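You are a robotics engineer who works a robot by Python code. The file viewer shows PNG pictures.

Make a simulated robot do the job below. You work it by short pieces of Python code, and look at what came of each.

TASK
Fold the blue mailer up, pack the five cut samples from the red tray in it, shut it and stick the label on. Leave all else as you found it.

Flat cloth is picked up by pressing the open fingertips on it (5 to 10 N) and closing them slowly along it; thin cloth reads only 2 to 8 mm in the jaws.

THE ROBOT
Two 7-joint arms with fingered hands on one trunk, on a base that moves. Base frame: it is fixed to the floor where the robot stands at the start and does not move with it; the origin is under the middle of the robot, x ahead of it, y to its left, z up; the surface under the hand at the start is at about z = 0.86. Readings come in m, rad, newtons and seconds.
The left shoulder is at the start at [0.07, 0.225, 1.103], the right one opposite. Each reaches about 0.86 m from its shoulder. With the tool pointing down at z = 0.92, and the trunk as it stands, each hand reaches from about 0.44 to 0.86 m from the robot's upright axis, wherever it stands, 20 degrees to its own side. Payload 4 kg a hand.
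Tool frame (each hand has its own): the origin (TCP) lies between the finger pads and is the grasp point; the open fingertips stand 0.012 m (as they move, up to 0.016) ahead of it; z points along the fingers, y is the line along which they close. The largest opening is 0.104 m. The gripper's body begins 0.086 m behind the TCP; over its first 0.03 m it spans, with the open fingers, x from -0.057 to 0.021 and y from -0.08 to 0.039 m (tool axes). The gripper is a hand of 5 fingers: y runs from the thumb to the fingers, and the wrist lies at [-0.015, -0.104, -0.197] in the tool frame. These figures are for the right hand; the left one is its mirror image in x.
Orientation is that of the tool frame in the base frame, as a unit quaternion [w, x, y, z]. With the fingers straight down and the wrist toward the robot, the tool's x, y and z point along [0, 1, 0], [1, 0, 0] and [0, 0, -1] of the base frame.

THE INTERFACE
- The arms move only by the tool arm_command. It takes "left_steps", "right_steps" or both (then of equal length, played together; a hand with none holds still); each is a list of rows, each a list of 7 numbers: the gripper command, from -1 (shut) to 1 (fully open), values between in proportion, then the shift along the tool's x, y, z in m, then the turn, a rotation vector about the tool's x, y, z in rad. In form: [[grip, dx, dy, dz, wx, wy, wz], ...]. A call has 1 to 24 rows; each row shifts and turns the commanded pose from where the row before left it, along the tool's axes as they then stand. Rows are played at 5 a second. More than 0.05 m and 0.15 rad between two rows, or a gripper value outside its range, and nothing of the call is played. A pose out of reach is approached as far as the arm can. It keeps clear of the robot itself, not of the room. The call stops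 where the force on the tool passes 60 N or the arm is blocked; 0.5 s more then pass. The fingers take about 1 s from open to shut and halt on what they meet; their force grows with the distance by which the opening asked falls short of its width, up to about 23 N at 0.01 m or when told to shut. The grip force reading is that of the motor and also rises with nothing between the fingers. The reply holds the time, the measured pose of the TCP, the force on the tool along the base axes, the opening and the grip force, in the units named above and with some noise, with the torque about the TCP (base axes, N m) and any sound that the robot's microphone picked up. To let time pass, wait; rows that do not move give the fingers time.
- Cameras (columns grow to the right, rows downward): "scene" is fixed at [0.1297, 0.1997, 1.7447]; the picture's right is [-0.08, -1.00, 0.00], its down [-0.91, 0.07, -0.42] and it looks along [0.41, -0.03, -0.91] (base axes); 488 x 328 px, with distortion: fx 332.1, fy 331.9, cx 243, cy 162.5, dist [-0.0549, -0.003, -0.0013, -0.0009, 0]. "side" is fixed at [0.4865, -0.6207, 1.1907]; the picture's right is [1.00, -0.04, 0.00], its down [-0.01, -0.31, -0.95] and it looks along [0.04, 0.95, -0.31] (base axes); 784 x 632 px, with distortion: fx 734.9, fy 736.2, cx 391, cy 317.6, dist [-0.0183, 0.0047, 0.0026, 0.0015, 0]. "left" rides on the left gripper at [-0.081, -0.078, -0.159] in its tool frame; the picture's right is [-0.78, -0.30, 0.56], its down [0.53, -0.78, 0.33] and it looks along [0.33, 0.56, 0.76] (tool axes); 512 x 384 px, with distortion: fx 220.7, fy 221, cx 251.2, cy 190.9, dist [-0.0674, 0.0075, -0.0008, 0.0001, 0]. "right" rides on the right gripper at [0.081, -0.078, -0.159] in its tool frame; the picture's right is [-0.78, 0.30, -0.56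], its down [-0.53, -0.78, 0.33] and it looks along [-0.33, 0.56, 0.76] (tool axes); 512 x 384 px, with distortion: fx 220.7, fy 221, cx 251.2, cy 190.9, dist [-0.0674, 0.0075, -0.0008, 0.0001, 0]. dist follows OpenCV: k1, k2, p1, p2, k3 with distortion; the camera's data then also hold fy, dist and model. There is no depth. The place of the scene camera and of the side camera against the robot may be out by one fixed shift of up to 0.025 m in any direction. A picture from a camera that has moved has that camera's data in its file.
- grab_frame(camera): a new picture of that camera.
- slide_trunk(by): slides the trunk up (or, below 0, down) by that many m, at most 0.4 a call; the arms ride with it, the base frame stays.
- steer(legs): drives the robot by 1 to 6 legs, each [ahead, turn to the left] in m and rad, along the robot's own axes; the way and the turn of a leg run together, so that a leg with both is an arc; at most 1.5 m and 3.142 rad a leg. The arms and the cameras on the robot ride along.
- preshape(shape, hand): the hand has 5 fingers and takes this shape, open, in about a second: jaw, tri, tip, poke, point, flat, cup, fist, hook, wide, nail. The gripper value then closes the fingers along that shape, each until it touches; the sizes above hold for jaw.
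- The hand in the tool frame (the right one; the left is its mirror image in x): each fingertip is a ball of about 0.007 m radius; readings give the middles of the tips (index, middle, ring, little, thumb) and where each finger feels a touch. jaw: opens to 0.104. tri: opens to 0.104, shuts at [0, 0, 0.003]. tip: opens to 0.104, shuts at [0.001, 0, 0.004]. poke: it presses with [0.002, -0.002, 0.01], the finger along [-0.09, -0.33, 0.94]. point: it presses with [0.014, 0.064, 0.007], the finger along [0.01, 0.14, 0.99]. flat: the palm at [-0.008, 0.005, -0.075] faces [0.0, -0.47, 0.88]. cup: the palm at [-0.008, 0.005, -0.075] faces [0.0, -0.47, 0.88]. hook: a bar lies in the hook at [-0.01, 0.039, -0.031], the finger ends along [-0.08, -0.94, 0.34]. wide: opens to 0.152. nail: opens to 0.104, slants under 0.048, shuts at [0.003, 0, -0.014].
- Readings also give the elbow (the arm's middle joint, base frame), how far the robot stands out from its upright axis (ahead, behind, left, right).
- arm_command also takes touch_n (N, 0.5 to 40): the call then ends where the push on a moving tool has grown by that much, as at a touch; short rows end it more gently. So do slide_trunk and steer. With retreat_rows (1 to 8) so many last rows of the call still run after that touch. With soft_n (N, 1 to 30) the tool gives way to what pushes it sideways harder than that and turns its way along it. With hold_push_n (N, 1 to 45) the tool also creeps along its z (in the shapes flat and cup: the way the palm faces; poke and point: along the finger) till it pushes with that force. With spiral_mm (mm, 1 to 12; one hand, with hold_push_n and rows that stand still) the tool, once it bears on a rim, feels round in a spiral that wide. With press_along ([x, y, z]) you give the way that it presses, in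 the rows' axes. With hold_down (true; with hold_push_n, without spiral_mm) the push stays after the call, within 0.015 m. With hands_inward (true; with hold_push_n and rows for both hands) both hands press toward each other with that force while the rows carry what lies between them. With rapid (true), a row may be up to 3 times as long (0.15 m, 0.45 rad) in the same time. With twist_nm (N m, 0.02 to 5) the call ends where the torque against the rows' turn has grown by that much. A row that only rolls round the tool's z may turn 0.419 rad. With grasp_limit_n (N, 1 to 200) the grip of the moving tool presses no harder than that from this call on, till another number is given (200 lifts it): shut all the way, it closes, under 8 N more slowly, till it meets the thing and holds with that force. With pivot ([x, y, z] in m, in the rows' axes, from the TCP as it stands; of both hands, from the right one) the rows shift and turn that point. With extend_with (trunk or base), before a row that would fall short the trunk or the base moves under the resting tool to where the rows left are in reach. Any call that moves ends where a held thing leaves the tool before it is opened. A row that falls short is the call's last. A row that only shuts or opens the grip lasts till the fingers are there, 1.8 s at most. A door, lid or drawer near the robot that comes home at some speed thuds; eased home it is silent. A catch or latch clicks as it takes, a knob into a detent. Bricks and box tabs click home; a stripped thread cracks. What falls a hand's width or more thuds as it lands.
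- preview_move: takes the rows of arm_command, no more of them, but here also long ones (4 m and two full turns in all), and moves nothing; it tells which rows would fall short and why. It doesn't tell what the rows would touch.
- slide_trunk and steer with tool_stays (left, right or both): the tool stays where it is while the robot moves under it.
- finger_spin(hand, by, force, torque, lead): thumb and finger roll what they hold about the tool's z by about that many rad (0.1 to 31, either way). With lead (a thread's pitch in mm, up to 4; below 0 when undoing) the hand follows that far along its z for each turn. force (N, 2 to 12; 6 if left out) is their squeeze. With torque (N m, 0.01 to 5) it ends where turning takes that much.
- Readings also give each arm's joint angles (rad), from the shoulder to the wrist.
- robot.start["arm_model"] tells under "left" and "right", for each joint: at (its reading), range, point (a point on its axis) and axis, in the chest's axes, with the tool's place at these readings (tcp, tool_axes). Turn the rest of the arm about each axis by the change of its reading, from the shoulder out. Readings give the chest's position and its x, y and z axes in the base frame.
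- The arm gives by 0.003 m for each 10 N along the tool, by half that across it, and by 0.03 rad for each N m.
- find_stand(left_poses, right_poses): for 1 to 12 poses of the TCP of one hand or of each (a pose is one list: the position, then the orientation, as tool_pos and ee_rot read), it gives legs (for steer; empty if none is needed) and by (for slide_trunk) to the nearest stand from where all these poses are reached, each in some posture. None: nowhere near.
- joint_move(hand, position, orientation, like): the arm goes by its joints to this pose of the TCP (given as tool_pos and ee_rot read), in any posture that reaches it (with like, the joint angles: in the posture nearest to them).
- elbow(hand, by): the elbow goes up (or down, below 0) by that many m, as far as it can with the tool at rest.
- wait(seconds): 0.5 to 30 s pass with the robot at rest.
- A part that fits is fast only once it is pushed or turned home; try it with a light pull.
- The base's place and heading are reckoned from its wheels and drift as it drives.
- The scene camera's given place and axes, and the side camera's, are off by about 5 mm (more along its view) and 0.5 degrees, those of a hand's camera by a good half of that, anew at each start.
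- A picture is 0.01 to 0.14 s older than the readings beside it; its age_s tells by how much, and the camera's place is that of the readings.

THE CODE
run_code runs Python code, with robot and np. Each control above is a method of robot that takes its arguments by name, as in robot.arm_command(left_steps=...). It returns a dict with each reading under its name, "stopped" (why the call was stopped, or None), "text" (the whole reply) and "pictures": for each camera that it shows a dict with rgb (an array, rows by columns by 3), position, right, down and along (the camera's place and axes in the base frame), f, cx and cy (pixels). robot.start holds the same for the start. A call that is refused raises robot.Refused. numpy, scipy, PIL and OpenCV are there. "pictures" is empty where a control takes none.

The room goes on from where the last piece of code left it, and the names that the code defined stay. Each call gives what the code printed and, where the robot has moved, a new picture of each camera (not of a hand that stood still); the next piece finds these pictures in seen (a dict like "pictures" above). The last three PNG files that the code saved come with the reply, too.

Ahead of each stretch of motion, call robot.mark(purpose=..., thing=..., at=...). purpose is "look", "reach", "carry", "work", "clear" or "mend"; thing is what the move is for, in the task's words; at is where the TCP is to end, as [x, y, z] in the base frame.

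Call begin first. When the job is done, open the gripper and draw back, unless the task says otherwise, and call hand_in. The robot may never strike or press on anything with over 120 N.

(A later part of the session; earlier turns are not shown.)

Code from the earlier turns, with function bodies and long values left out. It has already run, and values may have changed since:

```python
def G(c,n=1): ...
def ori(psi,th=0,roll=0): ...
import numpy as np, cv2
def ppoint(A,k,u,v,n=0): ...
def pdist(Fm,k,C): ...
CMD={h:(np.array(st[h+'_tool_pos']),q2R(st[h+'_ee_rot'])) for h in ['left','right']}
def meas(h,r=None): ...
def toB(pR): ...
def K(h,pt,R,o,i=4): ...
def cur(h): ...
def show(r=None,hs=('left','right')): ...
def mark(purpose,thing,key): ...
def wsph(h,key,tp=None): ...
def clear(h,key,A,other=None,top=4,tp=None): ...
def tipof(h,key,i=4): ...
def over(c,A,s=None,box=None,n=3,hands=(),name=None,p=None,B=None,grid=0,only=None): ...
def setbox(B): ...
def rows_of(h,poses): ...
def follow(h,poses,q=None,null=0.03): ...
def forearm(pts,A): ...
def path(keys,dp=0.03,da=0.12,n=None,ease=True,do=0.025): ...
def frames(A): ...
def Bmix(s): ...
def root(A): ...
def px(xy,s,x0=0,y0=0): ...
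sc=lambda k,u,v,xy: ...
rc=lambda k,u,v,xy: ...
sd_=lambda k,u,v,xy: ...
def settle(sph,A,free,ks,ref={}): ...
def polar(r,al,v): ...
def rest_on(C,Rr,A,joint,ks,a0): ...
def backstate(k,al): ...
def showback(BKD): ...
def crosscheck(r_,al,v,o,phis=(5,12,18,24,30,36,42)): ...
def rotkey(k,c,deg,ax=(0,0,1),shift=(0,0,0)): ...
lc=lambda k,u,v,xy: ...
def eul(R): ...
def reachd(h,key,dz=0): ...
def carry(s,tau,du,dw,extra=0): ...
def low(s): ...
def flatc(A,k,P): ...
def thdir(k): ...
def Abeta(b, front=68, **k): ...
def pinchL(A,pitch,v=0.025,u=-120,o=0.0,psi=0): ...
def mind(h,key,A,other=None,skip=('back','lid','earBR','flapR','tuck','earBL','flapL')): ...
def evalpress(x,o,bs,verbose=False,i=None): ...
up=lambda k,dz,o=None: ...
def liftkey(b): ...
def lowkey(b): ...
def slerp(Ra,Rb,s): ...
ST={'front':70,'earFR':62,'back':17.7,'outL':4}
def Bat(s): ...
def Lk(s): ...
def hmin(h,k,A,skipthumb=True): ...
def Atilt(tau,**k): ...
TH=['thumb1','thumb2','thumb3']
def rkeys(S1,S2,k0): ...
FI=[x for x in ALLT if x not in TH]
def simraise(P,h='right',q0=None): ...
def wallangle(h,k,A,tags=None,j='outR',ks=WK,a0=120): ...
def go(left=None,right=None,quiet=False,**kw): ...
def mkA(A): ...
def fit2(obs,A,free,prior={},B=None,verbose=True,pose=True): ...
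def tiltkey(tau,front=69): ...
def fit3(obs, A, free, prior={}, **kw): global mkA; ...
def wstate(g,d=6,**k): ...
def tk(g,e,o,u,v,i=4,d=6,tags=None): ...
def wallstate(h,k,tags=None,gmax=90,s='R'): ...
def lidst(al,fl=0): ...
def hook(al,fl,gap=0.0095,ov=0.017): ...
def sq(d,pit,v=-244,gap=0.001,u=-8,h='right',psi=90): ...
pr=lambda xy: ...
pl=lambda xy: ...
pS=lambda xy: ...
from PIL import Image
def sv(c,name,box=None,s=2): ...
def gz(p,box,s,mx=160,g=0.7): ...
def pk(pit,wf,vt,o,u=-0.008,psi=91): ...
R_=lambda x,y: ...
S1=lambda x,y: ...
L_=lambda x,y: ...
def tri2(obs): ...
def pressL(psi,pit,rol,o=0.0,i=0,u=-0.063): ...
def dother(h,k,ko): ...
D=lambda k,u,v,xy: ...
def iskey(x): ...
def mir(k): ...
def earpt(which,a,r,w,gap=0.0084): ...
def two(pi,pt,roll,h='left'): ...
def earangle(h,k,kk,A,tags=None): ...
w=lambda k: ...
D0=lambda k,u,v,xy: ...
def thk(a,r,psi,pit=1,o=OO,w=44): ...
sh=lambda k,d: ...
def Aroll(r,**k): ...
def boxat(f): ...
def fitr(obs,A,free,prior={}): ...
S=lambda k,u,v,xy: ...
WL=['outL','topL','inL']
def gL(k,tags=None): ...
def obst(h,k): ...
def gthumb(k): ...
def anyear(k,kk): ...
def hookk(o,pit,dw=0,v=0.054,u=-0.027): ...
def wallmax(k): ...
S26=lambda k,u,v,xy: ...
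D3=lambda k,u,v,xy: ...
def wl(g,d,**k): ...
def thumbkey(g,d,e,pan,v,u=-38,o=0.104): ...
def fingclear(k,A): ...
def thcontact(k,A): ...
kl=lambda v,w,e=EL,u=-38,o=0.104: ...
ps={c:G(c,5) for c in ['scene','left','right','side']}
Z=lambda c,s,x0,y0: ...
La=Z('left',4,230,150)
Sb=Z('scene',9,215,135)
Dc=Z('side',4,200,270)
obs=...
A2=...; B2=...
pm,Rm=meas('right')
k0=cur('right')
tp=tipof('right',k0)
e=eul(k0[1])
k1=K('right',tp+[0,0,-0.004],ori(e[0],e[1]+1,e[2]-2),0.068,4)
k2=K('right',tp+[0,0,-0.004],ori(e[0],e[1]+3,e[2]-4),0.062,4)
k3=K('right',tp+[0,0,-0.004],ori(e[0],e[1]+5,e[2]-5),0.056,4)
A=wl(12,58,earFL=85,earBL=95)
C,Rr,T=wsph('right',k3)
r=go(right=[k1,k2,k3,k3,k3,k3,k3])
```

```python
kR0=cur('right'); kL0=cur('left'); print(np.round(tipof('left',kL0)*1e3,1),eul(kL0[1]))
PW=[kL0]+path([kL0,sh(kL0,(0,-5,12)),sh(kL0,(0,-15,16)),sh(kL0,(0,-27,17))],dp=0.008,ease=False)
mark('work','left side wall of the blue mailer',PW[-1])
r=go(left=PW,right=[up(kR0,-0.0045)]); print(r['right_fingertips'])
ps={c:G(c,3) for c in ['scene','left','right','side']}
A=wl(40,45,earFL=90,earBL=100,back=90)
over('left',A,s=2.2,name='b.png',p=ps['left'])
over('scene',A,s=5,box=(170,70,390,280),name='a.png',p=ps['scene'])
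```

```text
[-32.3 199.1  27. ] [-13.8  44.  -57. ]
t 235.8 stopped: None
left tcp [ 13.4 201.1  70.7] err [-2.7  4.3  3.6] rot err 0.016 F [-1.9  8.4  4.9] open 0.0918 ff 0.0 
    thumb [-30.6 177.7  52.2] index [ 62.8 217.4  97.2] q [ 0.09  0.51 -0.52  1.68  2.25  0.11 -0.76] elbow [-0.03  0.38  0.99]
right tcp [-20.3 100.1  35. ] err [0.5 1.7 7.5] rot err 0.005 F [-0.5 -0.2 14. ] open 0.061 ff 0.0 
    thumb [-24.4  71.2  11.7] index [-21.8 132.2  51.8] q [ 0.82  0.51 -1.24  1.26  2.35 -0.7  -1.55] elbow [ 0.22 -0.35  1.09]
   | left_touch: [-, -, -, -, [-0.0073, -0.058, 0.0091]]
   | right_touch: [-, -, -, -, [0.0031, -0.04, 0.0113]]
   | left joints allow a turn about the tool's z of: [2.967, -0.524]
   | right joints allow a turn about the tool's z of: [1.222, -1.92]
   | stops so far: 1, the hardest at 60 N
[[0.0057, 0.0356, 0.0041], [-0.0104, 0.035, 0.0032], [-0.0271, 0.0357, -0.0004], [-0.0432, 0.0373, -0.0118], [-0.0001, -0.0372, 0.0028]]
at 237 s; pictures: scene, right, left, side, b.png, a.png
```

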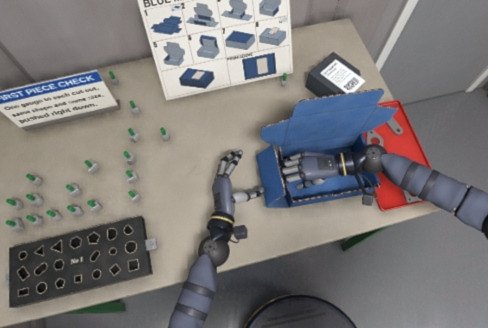

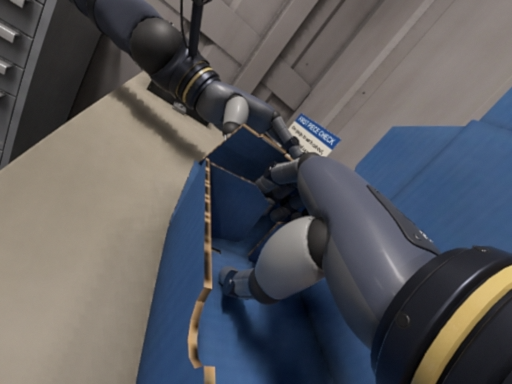

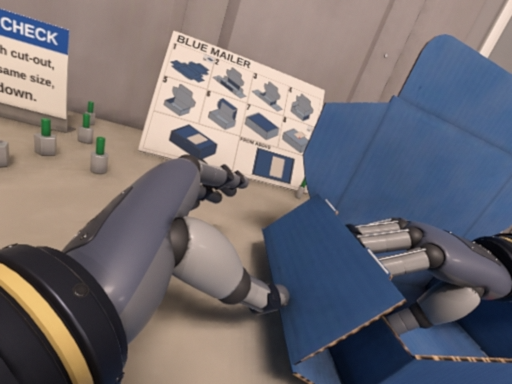

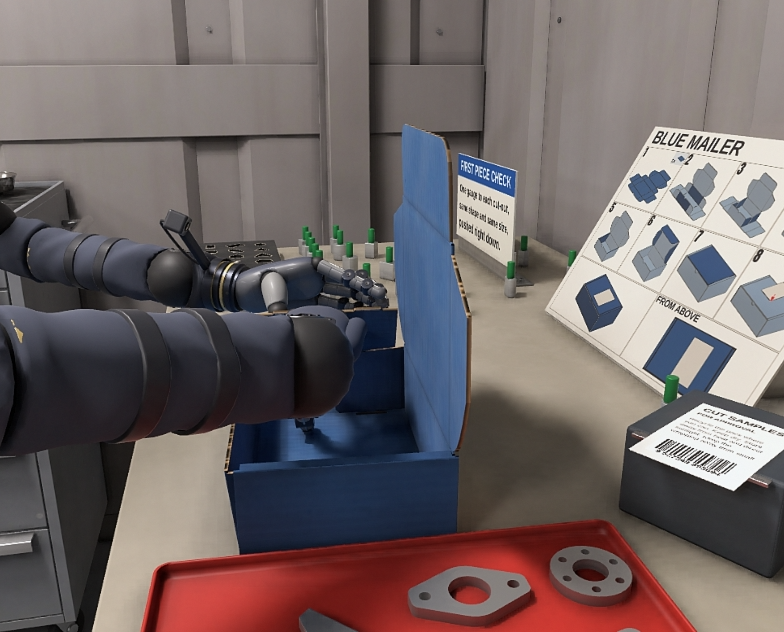

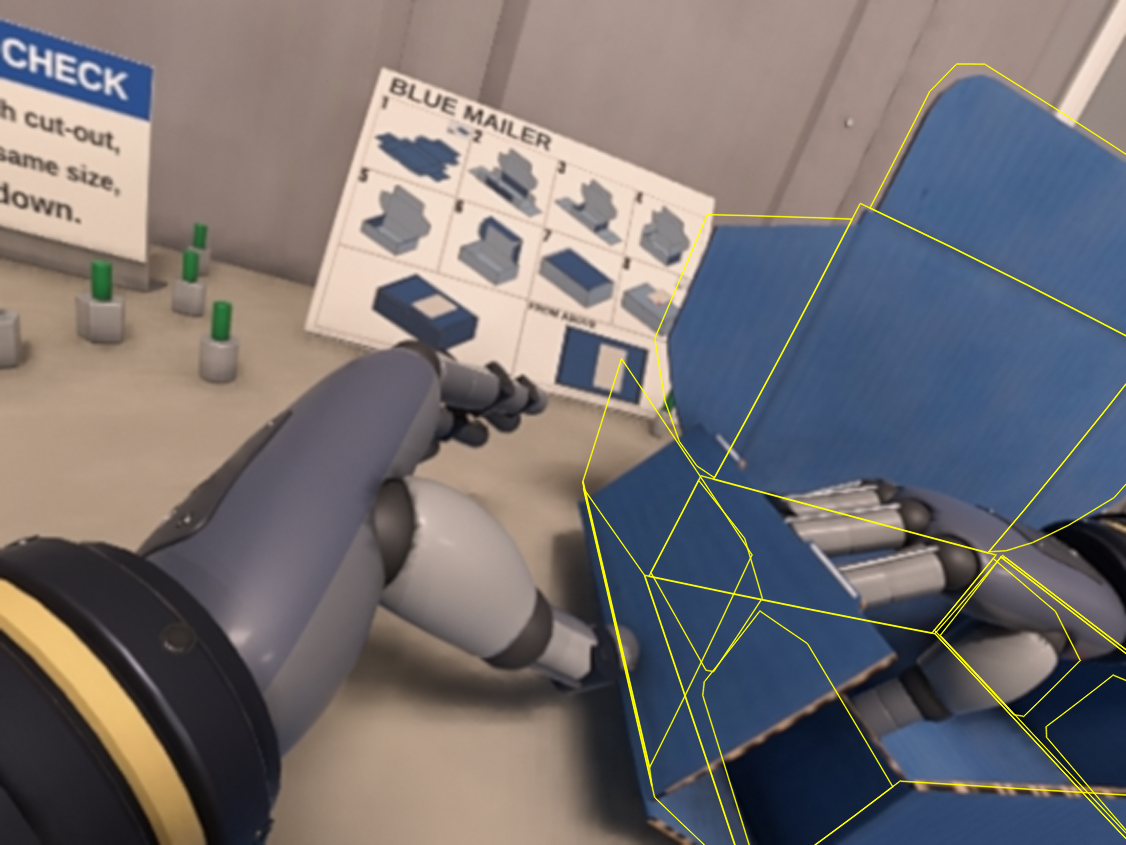

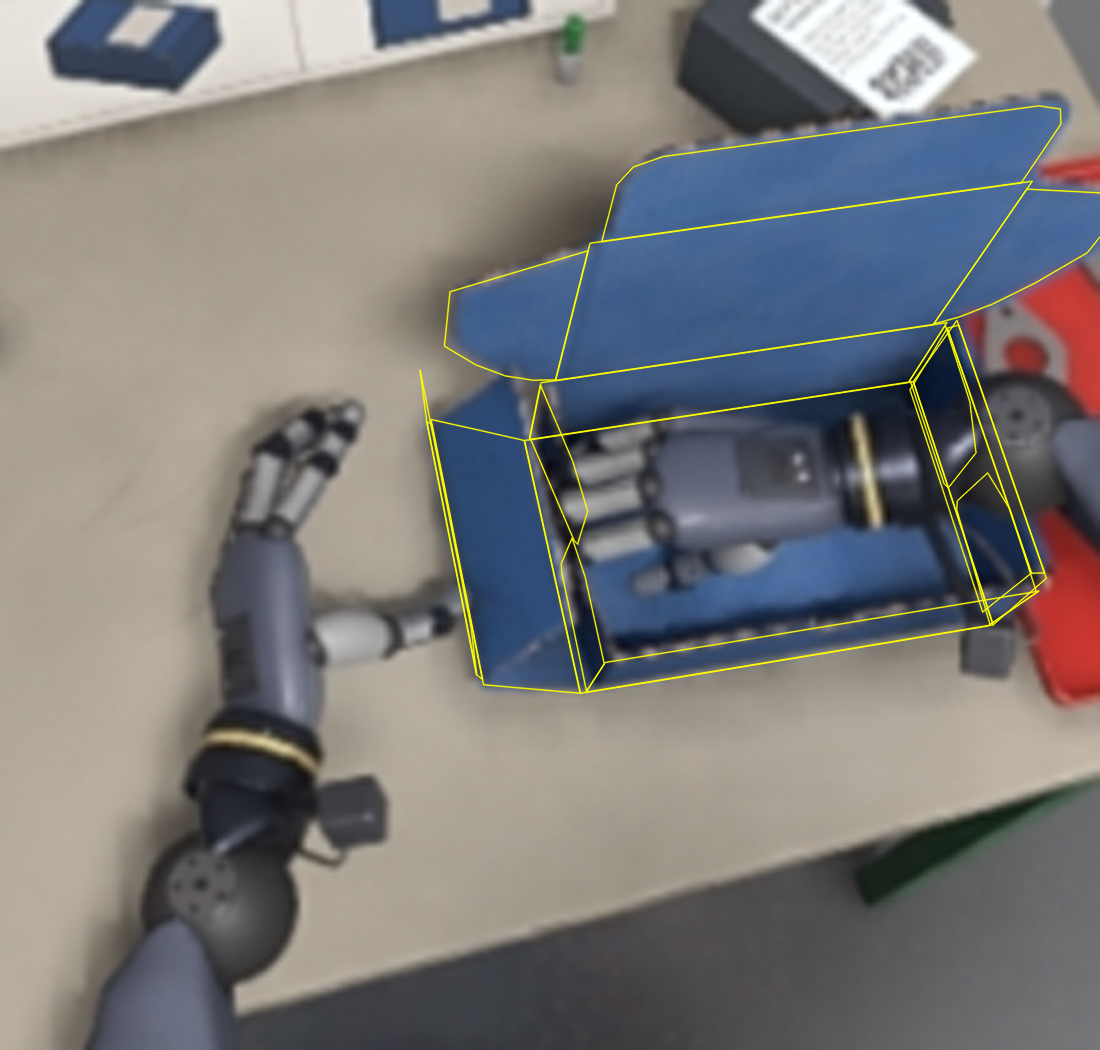

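```python
S=lambda k,u,v,xy:(ps['scene'],k,u,v,px(xy,5,170,70))
obs=[lc('inL',70,268.5,(697,428)),lc('inL',-70,268.5,(895,655)),lc('inL',-73,199,(657,797)),lc('outL',-77,192,(649,822)),lc('inL',73,199,(583,503)),lc('earFL',-147,115,(912,783)),lc('flapL',271,171,(716,226)),
 S('inL',70,268.5,(507,373)),S('inL',-70,268.5,(570,622)),S('base',-77,118,(592,691)),D0('front',-150,-115,(226,473)),D0('outR',77,-192,(459,456)),D0('flapR',271,-171,(468,302))]
A2,B2=fitr(obs,wl(30,105,earFL=90,earBL=100,back=91,lid=0),['outL','topL','inL','lid'],prior={'topL':(52,10),'inL':(52,10)})
setbox(B2); kL0=cur('left'); print('thumb cmd',np.round(tipof('left',kL0)*1e3,1),eul(kL0[1]))
EL2=(-15,44,-57)
for vw in [(207,30),(203,14),(190,12),(180,15),(172,24),(165,36),(158,46)]:
    k=kl(*vw,e=EL2,u=-33)
    C,Rr,T=wsph('left',k); m=np.isin(T,TH)
    for g in np.arange(70,0,-0.5):
        D=np.array([pdist(frames(wl(g,60)),kk,C[m])[0]-Rr[m] for kk in WL])
        if D.min()<0: break
    print(vw,'g',g,thcontact(k,wl(g,60)),fingclear(k,wl(max(g,20),60)),obst('left',k))
```

```text
{'outL': 33.1, 'topL': 60.6, 'inL': 32.8, 'lid': 2.7} o [ 0.4531 -0.0415  0.8603] yaw 6.05 res [-0.4 -2.  -1.3  1.8  0.5 -2.4  0.4 -0.3 -1.  -4.1  0.3  3.3  1.2 -4.   0.7  0.6  0.8  1.   0.   0.3  1.3 -1.8 -1.2  0.6  0.2 15.2  0.9 -1.9]
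thumb cmd [-29.9 177.5  44. ] [-15.3  44.  -57. ]
(207, 30) g 12.5 inL/thumb3 v206 inL/index3 38 block/wrist 107 table/thumb3 21
(203, 14) g 10.0 topL/thumb3 v201 inL/index3 37 block/wrist 106 table/thumb3 5
(190, 12) g 16.0 topL/thumb3 v191 inL/index3 24 block/wrist 118 table/thumb3 3
(180, 15) g 22.5 topL/thumb3 v190 inL/index3 17 block/wrist 129 table/thumb3 6
(172, 24) g 32.0 outL/thumb3 v193 inL/index3 21 block/wrist 139 table/thumb3 15
(165, 36) g 44.5 outL/thumb3 v176 inL/index3 30 block/wrist 148 table/thumb3 27
(158, 46) g 56.0 outL/thumb3 v177 inL/index3 38 block/wrist 158 table/thumb3 37
at 237 s; pictures: none, as the robot has not moved
```

```python
ks=[kL0]+[kl(*vw,e=EL2,u=-31) for vw in [(195,43),(203,29),(198,15),(186,13),(178,17),(171,25),(165,36),(160,44)]]
PW=path(ks,dp=0.011)
print(len(PW))
mark('mend','left side wall of the blue mailer',PW[-1])
r=go(left=PW); print(r['right_fingertips'],r['right_contact_force'])
ps={c:G(c,3) for c in ['scene','left','right','side']}
A=wl(52,60,earFL=90,earBL=100,back=90)
over('left',A,s=2.2,name='b.png',p=ps['left'])
over('scene',A,s=5,box=(170,70,390,280),name='a.png',p=ps['scene'])
```

```text
11
t 239.2 stopped: None
left tcp [ 18.2 190.9  65.9] err [ 0.3  7.1 -1.2] rot err 0.030 F [ 0.6 11.8  1.3] open 0.0992 ff 0.1 
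    thumb [-33.3 171.7  37.9] index [ 67.9 205.4  92.7] q [ 0.1   0.49 -0.56  1.68  2.21  0.14 -0.75] elbow [-0.03  0.37  0.99]
   | left_touch: [-, -, -, -, [0.0014, -0.069, 0.0049]]
   | right_touch: [-, -, -, -, [0.0048, -0.039, 0.0121]]
   | left joints allow a turn about the tool's z of: [2.967, -0.524]
   | stops so far: 1, the hardest at 60 N
[[0.0054, 0.0352, 0.0041], [-0.0104, 0.035, 0.0032], [-0.0271, 0.0357, -0.0004], [-0.0418, 0.0389, -0.012], [0.0011, -0.0342, 0.0028]] [-0.4, -4.8, 12.9]
at 239 s; pictures: scene, right, left, side, b.png, a.png
```

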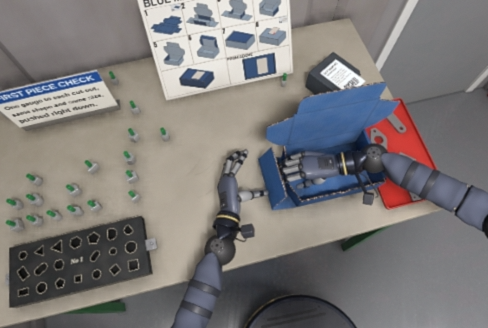

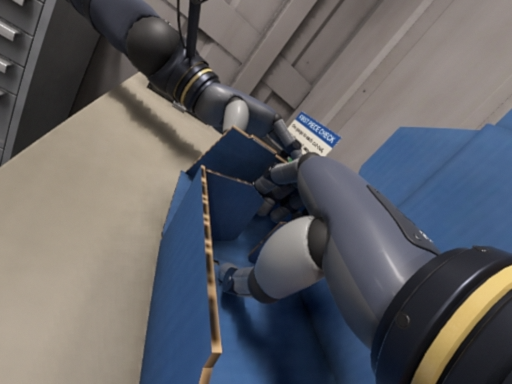

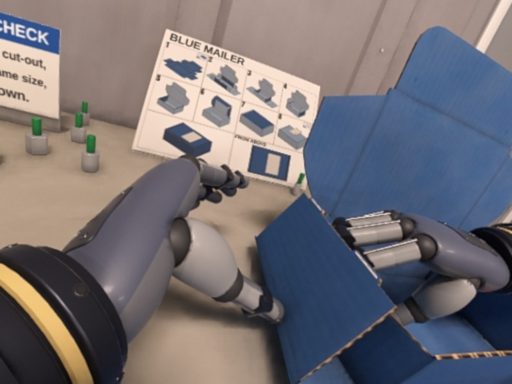

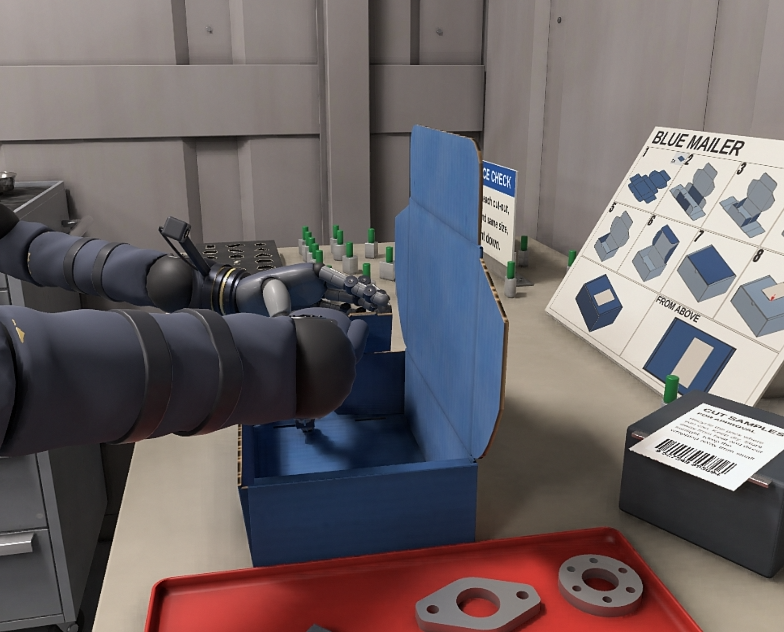

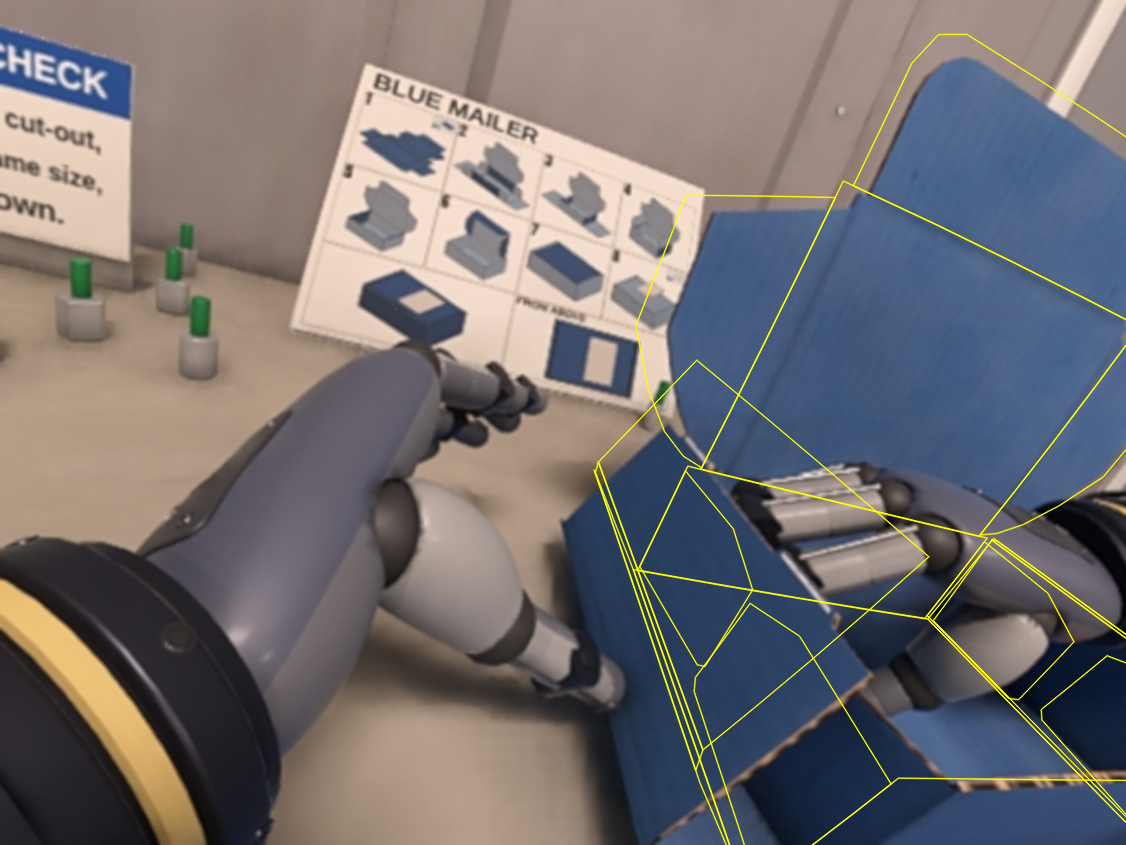

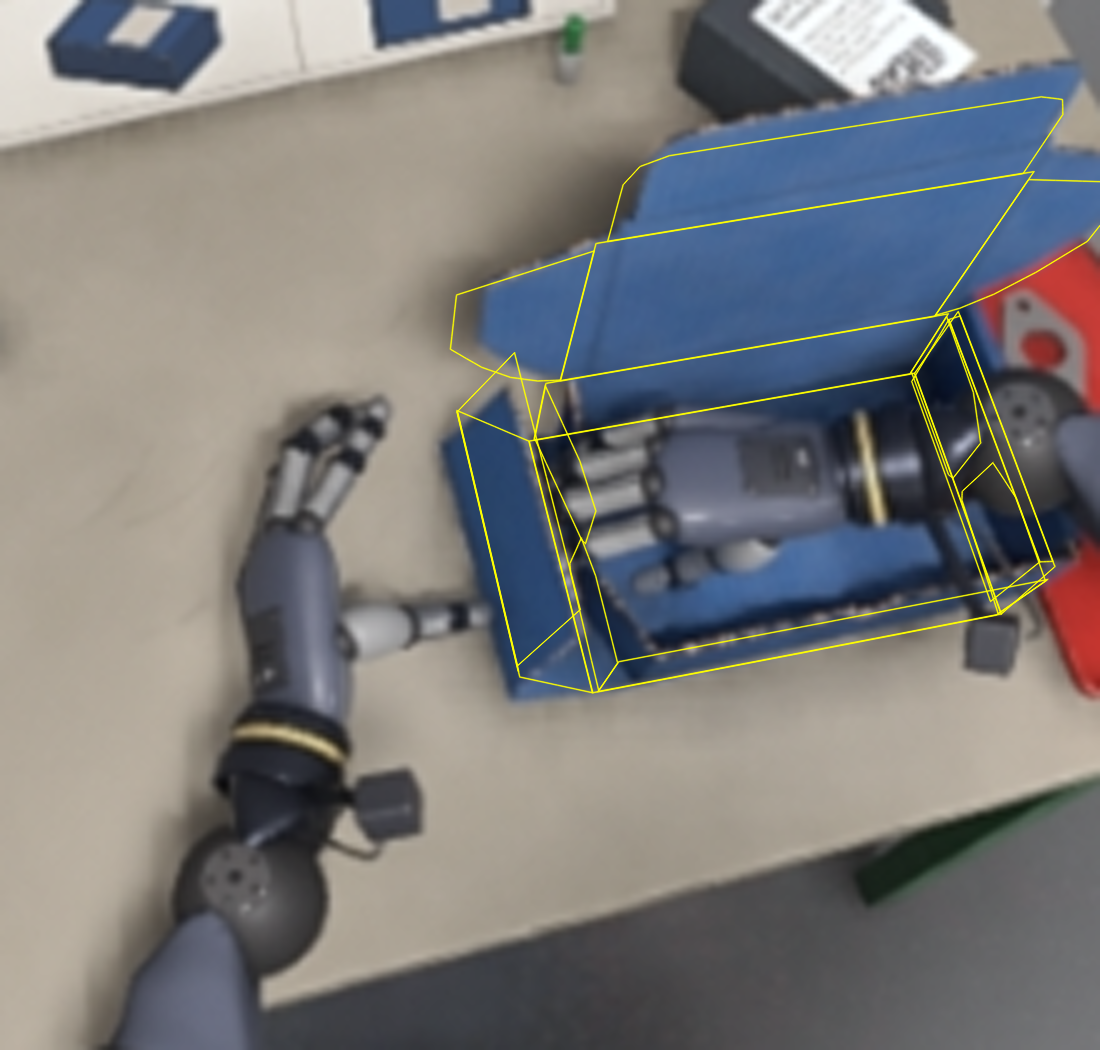

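```python
ps={c:G(c,6) for c in ['scene','left','right','side']}
sv('left','a.png',(220,150,512,384),4); sv('right','b.png',(130,100,330,330),5)
im0=robot.start['pictures']['scene']['rgb']
Image.fromarray(np.hstack([np.array(Image.fromarray(np.clip(x[80:230,320:470],0,255).astype(np.uint8)).resize((750,750),Image.LANCZOS)) for x in (im0,ps['scene']['rgb'])])).save('c.png')
```

```text
at 239 s; pictures: a.png, b.png, c.png
```

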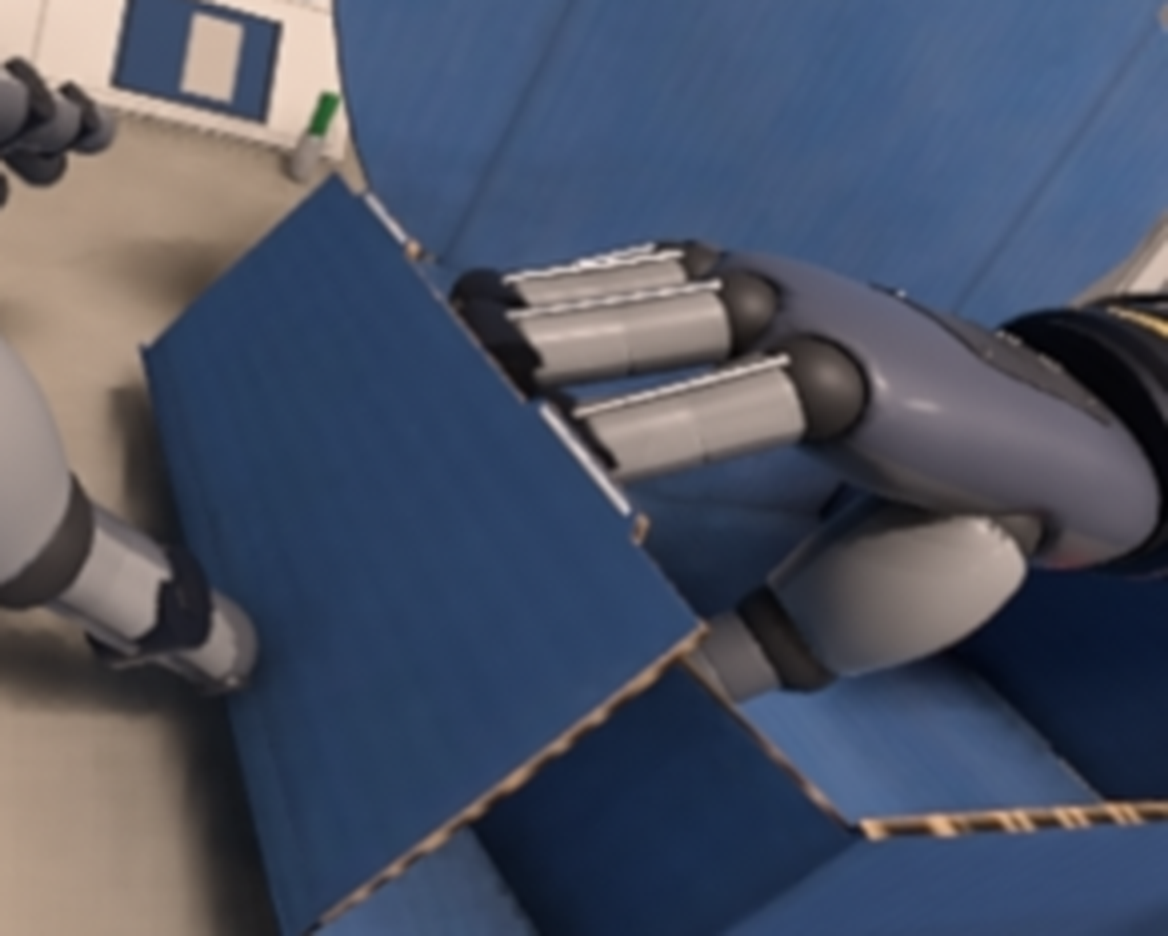

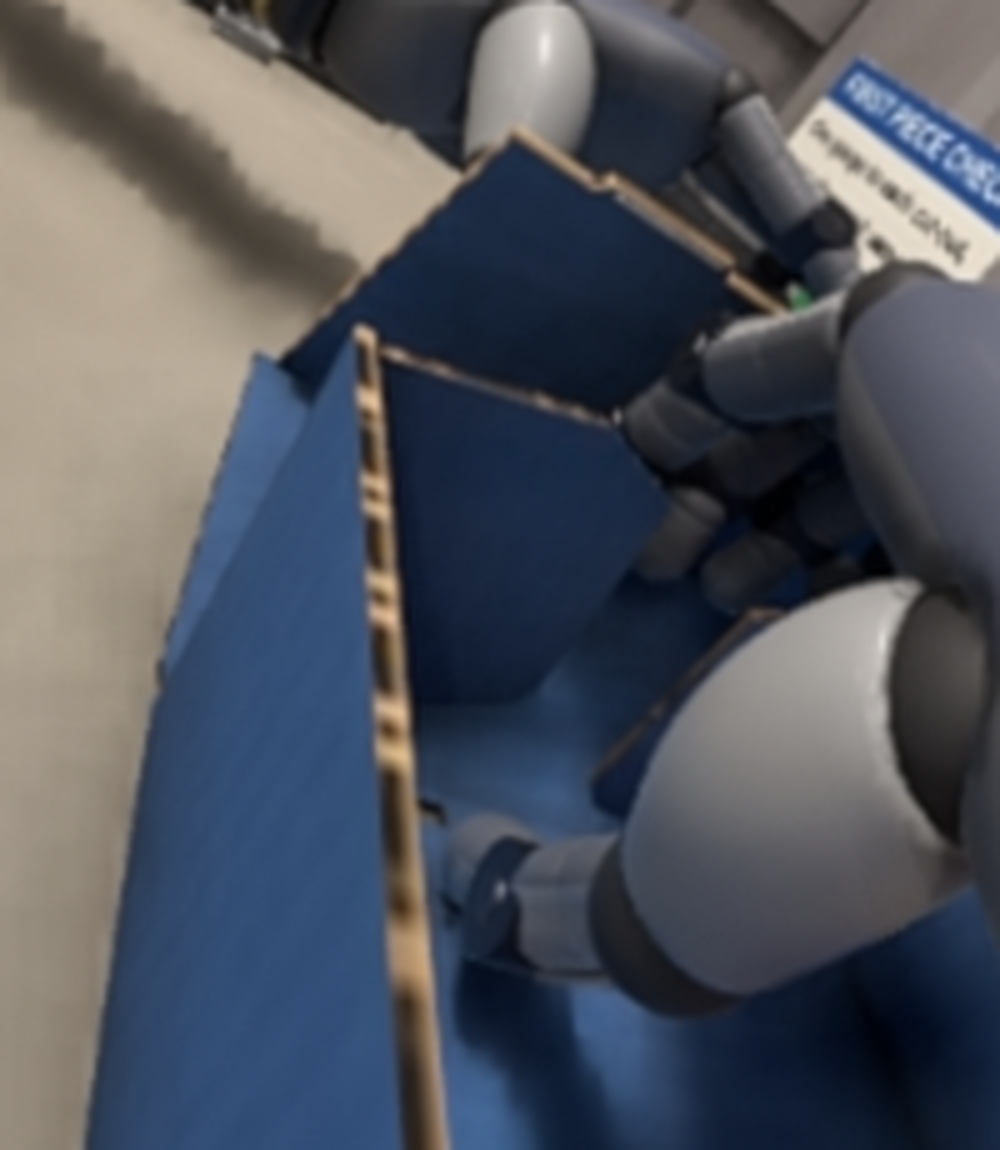

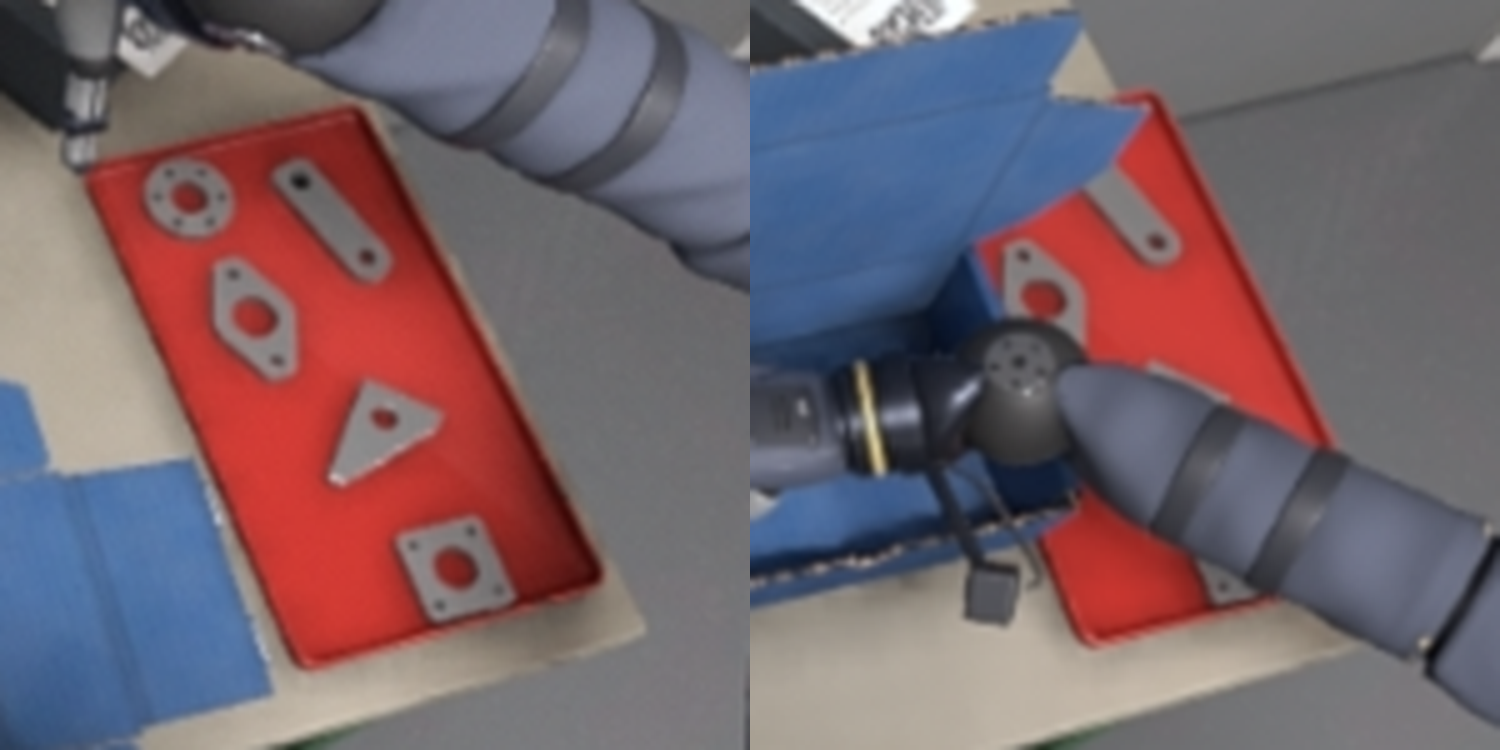

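```python
La=Z('left',4,220,150); Rb=Z('right',5,130,100)
obs=[La('inL',70,268.5,(335,173)),La('inL',-70,268.5,(703,627)),La('outL',77,192,(140,345)),La('inL',-73,199,(312,932)),La('earFL',-147,115,(855,830)),lc('flapL',271,171,(714,213)),
 Rb('inL',-70,268.5,(515,132)),Rb('outL',-77,192,(257,354)),Rb('front',-150,115,(365,330)),Rb('base',-77,118,(160,672)),Rb('earFL',-84,187,(535,695)),Rb('earFL',-145,162,(622,422)),Rb('earBL',84,187,(590,790)),Rb('earBL',132,187,(757,612)),
 S('inL',70,268.5,(507,388)),S('outL',77,192,(443,440)),S('outL',-77,192,(512,700)),D0('front',-150,-115,(238,486)),D0('outR',77,-192,(477,463)),D0('flapR',271,-171,(505,320)),D0('base',78,-119,(475,541))]
A2,B2=fitr(obs,wl(20,100,earFL=70,earBL=90,back=90,lid=0),['outL','topL','inL','lid','earFL','earBL','back','front'],prior={'topL':(60,12),'inL':(40,12),'lid':(2,2)})
setbox(B2); show()
over('left',A2,s=2.2,name='b.png',p=ps['left']); over('right',A2,s=5,box=(130,100,330,330),name='c.png',p=ps['right'])
```

```text
{'outL': 22.0, 'topL': 68.7, 'inL': 27.7, 'lid': 1.8, 'earFL': 73.5, 'earBL': 83.9, 'back': 90.0, 'front': 84.9} o [ 0.4596 -0.0576  0.8603] yaw 8.93 res [-0.2 -0.   0.1  1.2 -0.8 -0.7 -0.6 -4.2 -0.5  1.9  1.3 -3.4  0.  -0.6  0.2 -1.5  0.7 -2.5 -0.9  4.7  0.9 -0.  -1.1  0.   0.5 -0.6 -0.2  0.8  0.1 -0.  -0.9  0.8  0.1
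  0.4  2.7  0.1  0.3  1.4  0.3  2.2 -0.6 13.2  0.7 -1.  -0.1]
t 239.2 stopped: None
left tcp [ 23.8 206.6  65.9] err [ 0.7  7.1 -1.2] rot err 0.030 F [ 1.2 11.8  1.3] open 0.0992 ff 0.1 
    thumb [-28.6 190.1  37.9] index [ 74.2 218.6  92.7] q [ 0.1   0.49 -0.56  1.68  2.21  0.14 -0.75] elbow [-0.03  0.37  0.99]
right tcp [-17.9 119.3  32.9] err [ 1.2 -2.1  5.4] rot err 0.011 F [-1.1 -4.7 12.9] open 0.0548 ff 0.1 
    thumb [-24.9  93.3  11.5] index [-16.7 151.1  49.3] q [ 0.82  0.52 -1.24  1.26  2.34 -0.7  -1.55] elbow [ 0.22 -0.35  1.09]
   | left_touch: [-, -, -, -, [0.0014, -0.069, 0.0049]]
   | right_touch: [-, -, -, -, [0.0048, -0.039, 0.0121]]
   | left joints allow a turn about the tool's z of: [2.967, -0.524]
   | stops so far: 1, the hardest at 60 N
at 239 s; pictures: b.png, c.png
```

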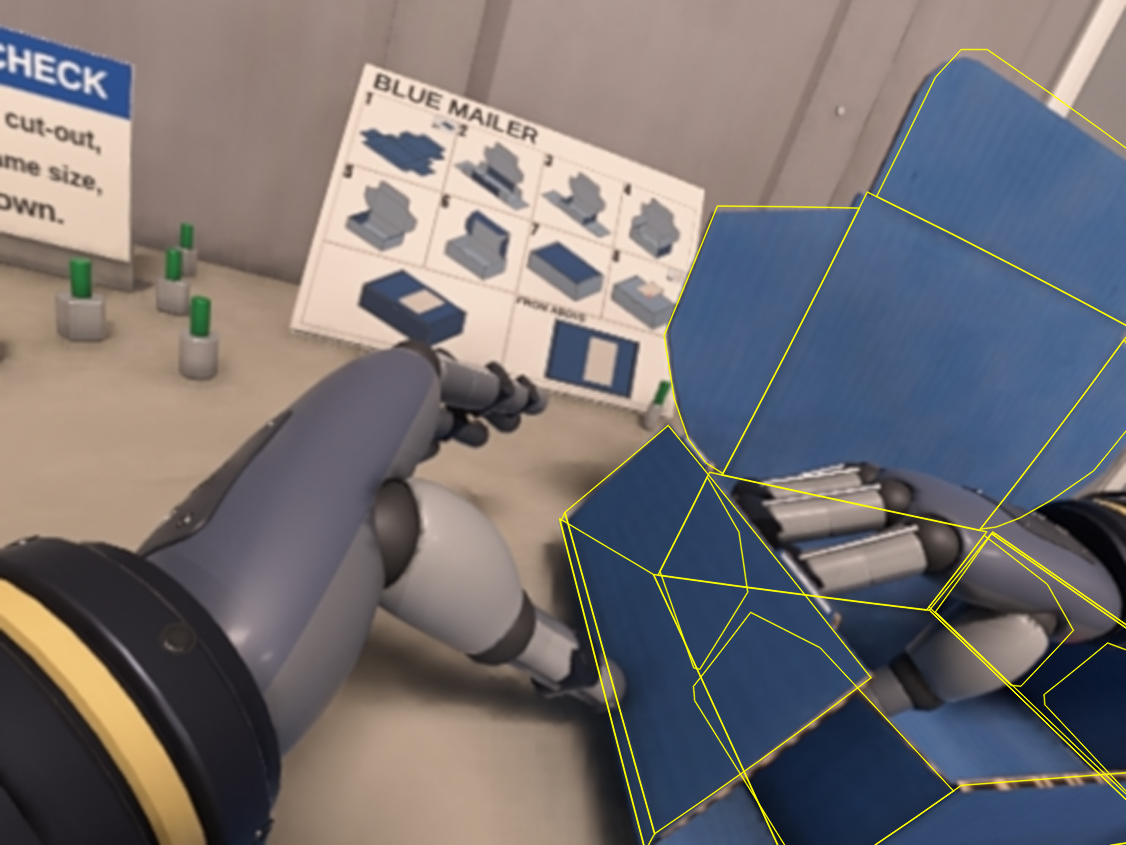

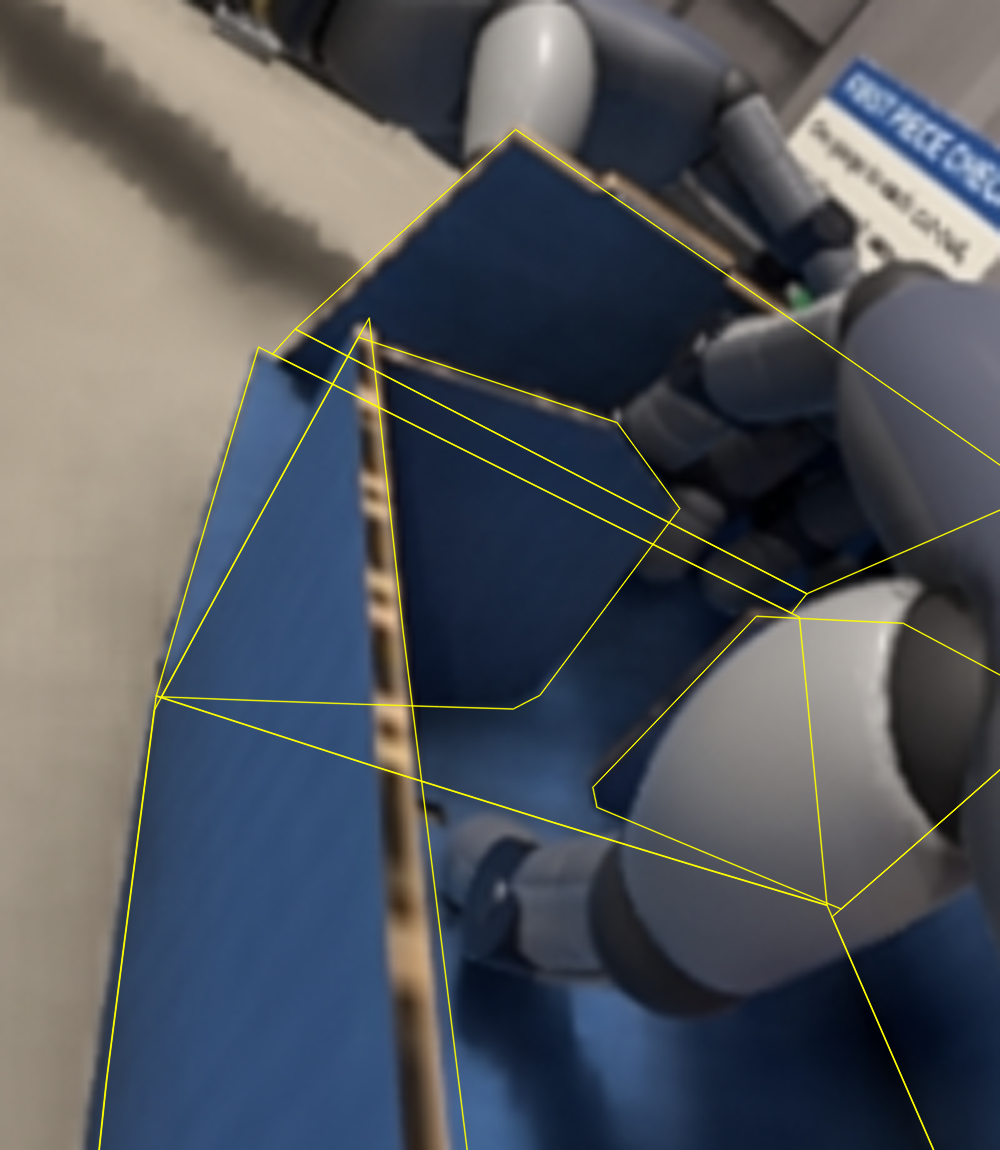

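```python
ST.update({'back':90,'lid':1.8,'front':85,'earFL':70,'earBL':84})
def wl2(g,t,i,**k): return {**ST,'outL':g,'topL':t,'inL':i,**k}
Aexp=wl2(15,36,20); kL0=cur('left'); kRm=(toB(meas('right'))[0],cur('right')[1],0.056)
print('panel top',np.round(ppoint(Aexp,'inL',0,268.5)*1e3),'hinge',np.round(ppoint(Aexp,'inL',0,199)*1e3))
hovL=(np.array([-0.008,0.228,0.135]),ori(-104,16,0),0.056)
ks=[kL0,sh(kL0,(0,24,2)),(kL0[0]+[-0.012,0.065,0.035],ori(-28,41,-48),0.095),(np.array([-0.008,0.275,0.150]),ori(-62,30,-24),0.075),hovL]
PA1=path(ks,dp=0.03,da=0.135)
F=follow('left',PA1)
for k,f in zip(PA1,F): print(np.round(k[0]*1e3),eul(k[1]),round(k[2],3),clear('left',k,Aexp,kRm,top=2),np.round(f[0],2))
print(robot.preview_move(left_steps=rows_of('left',PA1))['text'][:200])
```

```text
panel top [  0. 217.  92.] hinge [  0. 194.  26.]
[ 23. 214.  68.] [-17.9  44.  -57. ] 0.104 inL/thumb3 -8 inL/thumb2 -4 [ 0.09  0.49 -0.54  1.68  2.18  0.14 -0.71]
[ 21. 240.  76.] [-19.6  43.6 -55.4] 0.102 inL/thumb3 9 inL/thumb2 21 [ 0.09  0.59 -0.54  1.71  2.19  0.11 -0.66]
[ 15. 258.  92.] [-24.3  42.2 -51.2] 0.098 inL/thumb3 28 inL/thumb2 39 [ 0.15  0.75 -0.6   1.75  2.22  0.05 -0.61]
[ 10. 265. 105.] [-29.2  40.7 -47.1] 0.094 inL/thumb3 38 inL/thumb2 52 [ 0.22  0.85 -0.66  1.77  2.2  -0.03 -0.56]
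[  6. 268. 115.] [-34.1  39.2 -43.1] 0.091 inL/thumb3 46 inL/thumb2 63 [ 0.29  0.9  -0.68  1.76  2.16 -0.14 -0.54]
[  2. 271. 125.] [-39.2  37.6 -39.2] 0.088 inL/thumb3 55 inL/thumb2 73 [ 0.34  0.93 -0.68  1.75  2.12 -0.27 -0.53]
[ -1. 272. 134.] [-44.2  35.9 -35.4] 0.085 inL/middle3 62 flapL/index3 77 [ 0.39  0.94 -0.67  1.73  2.09 -0.41 -0.55]
[ -4. 274. 141.] [-49.4  34.1 -31.8] 0.082 inL/middle3 66 flapL/index3 78 [ 0.44  0.93 -0.66  1.7   2.07 -0.54 -0.58]
[ -7. 275. 147.] [-54.7  32.3 -28.3] 0.079 inL/middle3 68 flapL/index3 80 [ 0.49  0.92 -0.65  1.67  2.05 -0.68 -0.63]
[ -8. 275. 150.] [-60.3  30.5 -25. ] 0.076 inL/middle3 68 flapL/middle2 81 [ 0.55  0.89 -0.66  1.62  2.04 -0.82 -0.69]
[ -8. 274. 150.] [-66.   28.8 -21.8] 0.073 inL/middle3 66 flapL/middle2 78 [ 0.61  0.85 -0.66  1.56  2.02 -0.95 -0.76]
[ -8. 271. 150.] [-71.7  27.1 -18.4] 0.07 inL/middle3 63 flapL/middle2 74 [ 0.67  0.81 -0.68  1.51  2.   -1.06 -0.83]
[ -8. 266. 149.] [-77.4  25.3 -15. ] 0.067 inL/middle3 60 flapL/ring2 67 [ 0.72  0.77 -0.7   1.46  1.97 -1.15 -0.91]
[ -8. 259. 148.] [-83.1  23.5 -11.5] 0.064 inL/middle3 56 flapL/ring2 61 [ 0.77  0.73 -0.72  1.43  1.95 -1.23 -0.98]
[ -8. 251. 145.] [-88.9  21.5  -8.1] 0.062 flapL/little2 52 flapL/little3 52 [ 0.82  0.69 -0.75  1.39  1.92 -1.3  -1.06]
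[ -8. 242. 142.] [-94.9  19.4  -4.7] 0.059 flapL/little2 44 flapL/little3 44 [ 0.86  0.65 -0.78  1.36  1.89 -1.36 -1.14]
[ -8. 233. 138.] [-100.9   17.2   -1.5] 0.057 flapL/little1 39 flapL/little3 41 [ 0.9   0.6  -0.81  1.33  1.86 -1.41 -1.23]
[ -8. 228. 135.] [-104.   16.    0.] 0.056 flapL/little1 38 flapL/little3 41 [ 0.91  0.59 -0.83  1.32  1.85 -1.43 -1.28]
every row is in reach
left fingertips at the last pose, as now bent (base frame): [[0.403, 0.11, 1.008], [0.42, 0.107, 1.008], [0.437, 0.105, 1.012], [0.453, 0.113, 1.028], [0.425, 0.224, 0.979]]
at 239 s; pictures: scene, side
```

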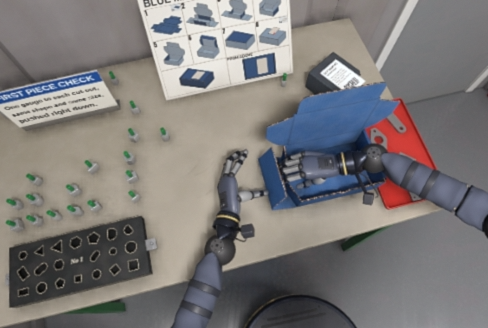

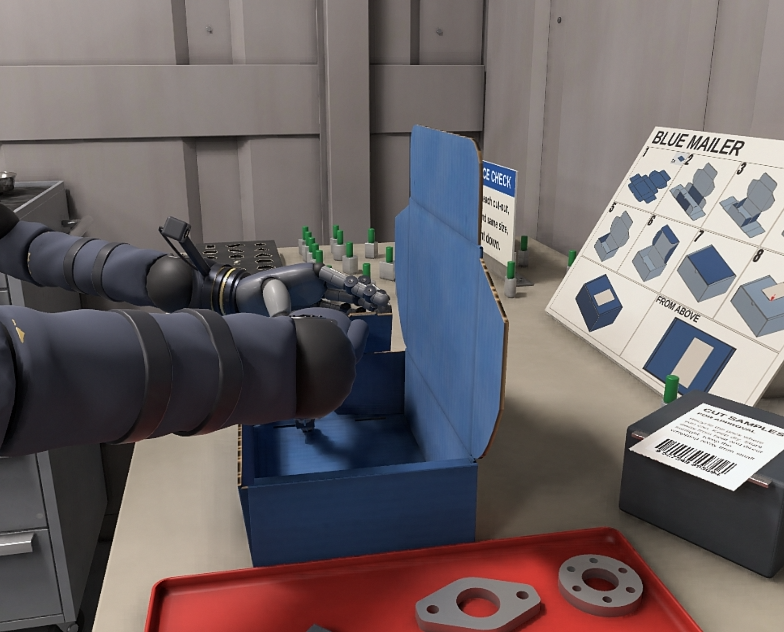

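```python
mark('mend','left side wall of the blue mailer',hovL)
r=go(left=PA1); show(hs=['right'])
ps={c:G(c,4) for c in ['scene','left','right','side']}
over('left',Aexp,s=2.2,name='a.png',p=ps['left']); over('right',Aexp,s=5,box=(130,90,330,320),name='b.png',p=ps['right'])
over('scene',Aexp,s=5,box=(170,70,390,280),name='c.png',p=ps['scene'])
```

```text
t 243.3 stopped: None
left tcp [-10.2 228.1 135.7] err [-2.2  0.1  0.7] rot err 0.010 F [ 1.   0.2 -0.1] open 0.0548 ff 0.0 
    thumb [ -1.6 260.5 122.9] index [-25.1 196.  141. ] q [ 1.01  0.65 -1.02  1.32  1.98 -1.34 -1.31] elbow [0.16 0.43 1.15]
   | right_touch: [-, -, -, [-0.0459, 0.0313, -0.0231], [0.0044, -0.0383, 0.012]]
   | left joints allow a turn about the tool's z of: [1.92, -3.84]
   | stops so far: 1, the hardest at 60 N
t 243.3 stopped: None
right tcp [-18.8 122.5  32.7] err [0.3 1.2 5.2] rot err 0.003 F [-1.4 -0.5 12.9] open 0.0562 ff 0.0 
    thumb [-25.1  95.7  12.2] index [-17.6 154.2  49.4] q [ 0.82  0.51 -1.24  1.26  2.35 -0.7  -1.56] elbow [ 0.22 -0.35  1.09]
   | right_touch: [-, -, -, [-0.0459, 0.0313, -0.0231], [0.0044, -0.0383, 0.012]]
   | left joints allow a turn about the tool's z of: [1.92, -3.84]
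   | stops so far: 1, the hardest at 60 N
at 243 s; pictures: scene, left, side, a.png, b.png, c.png
```

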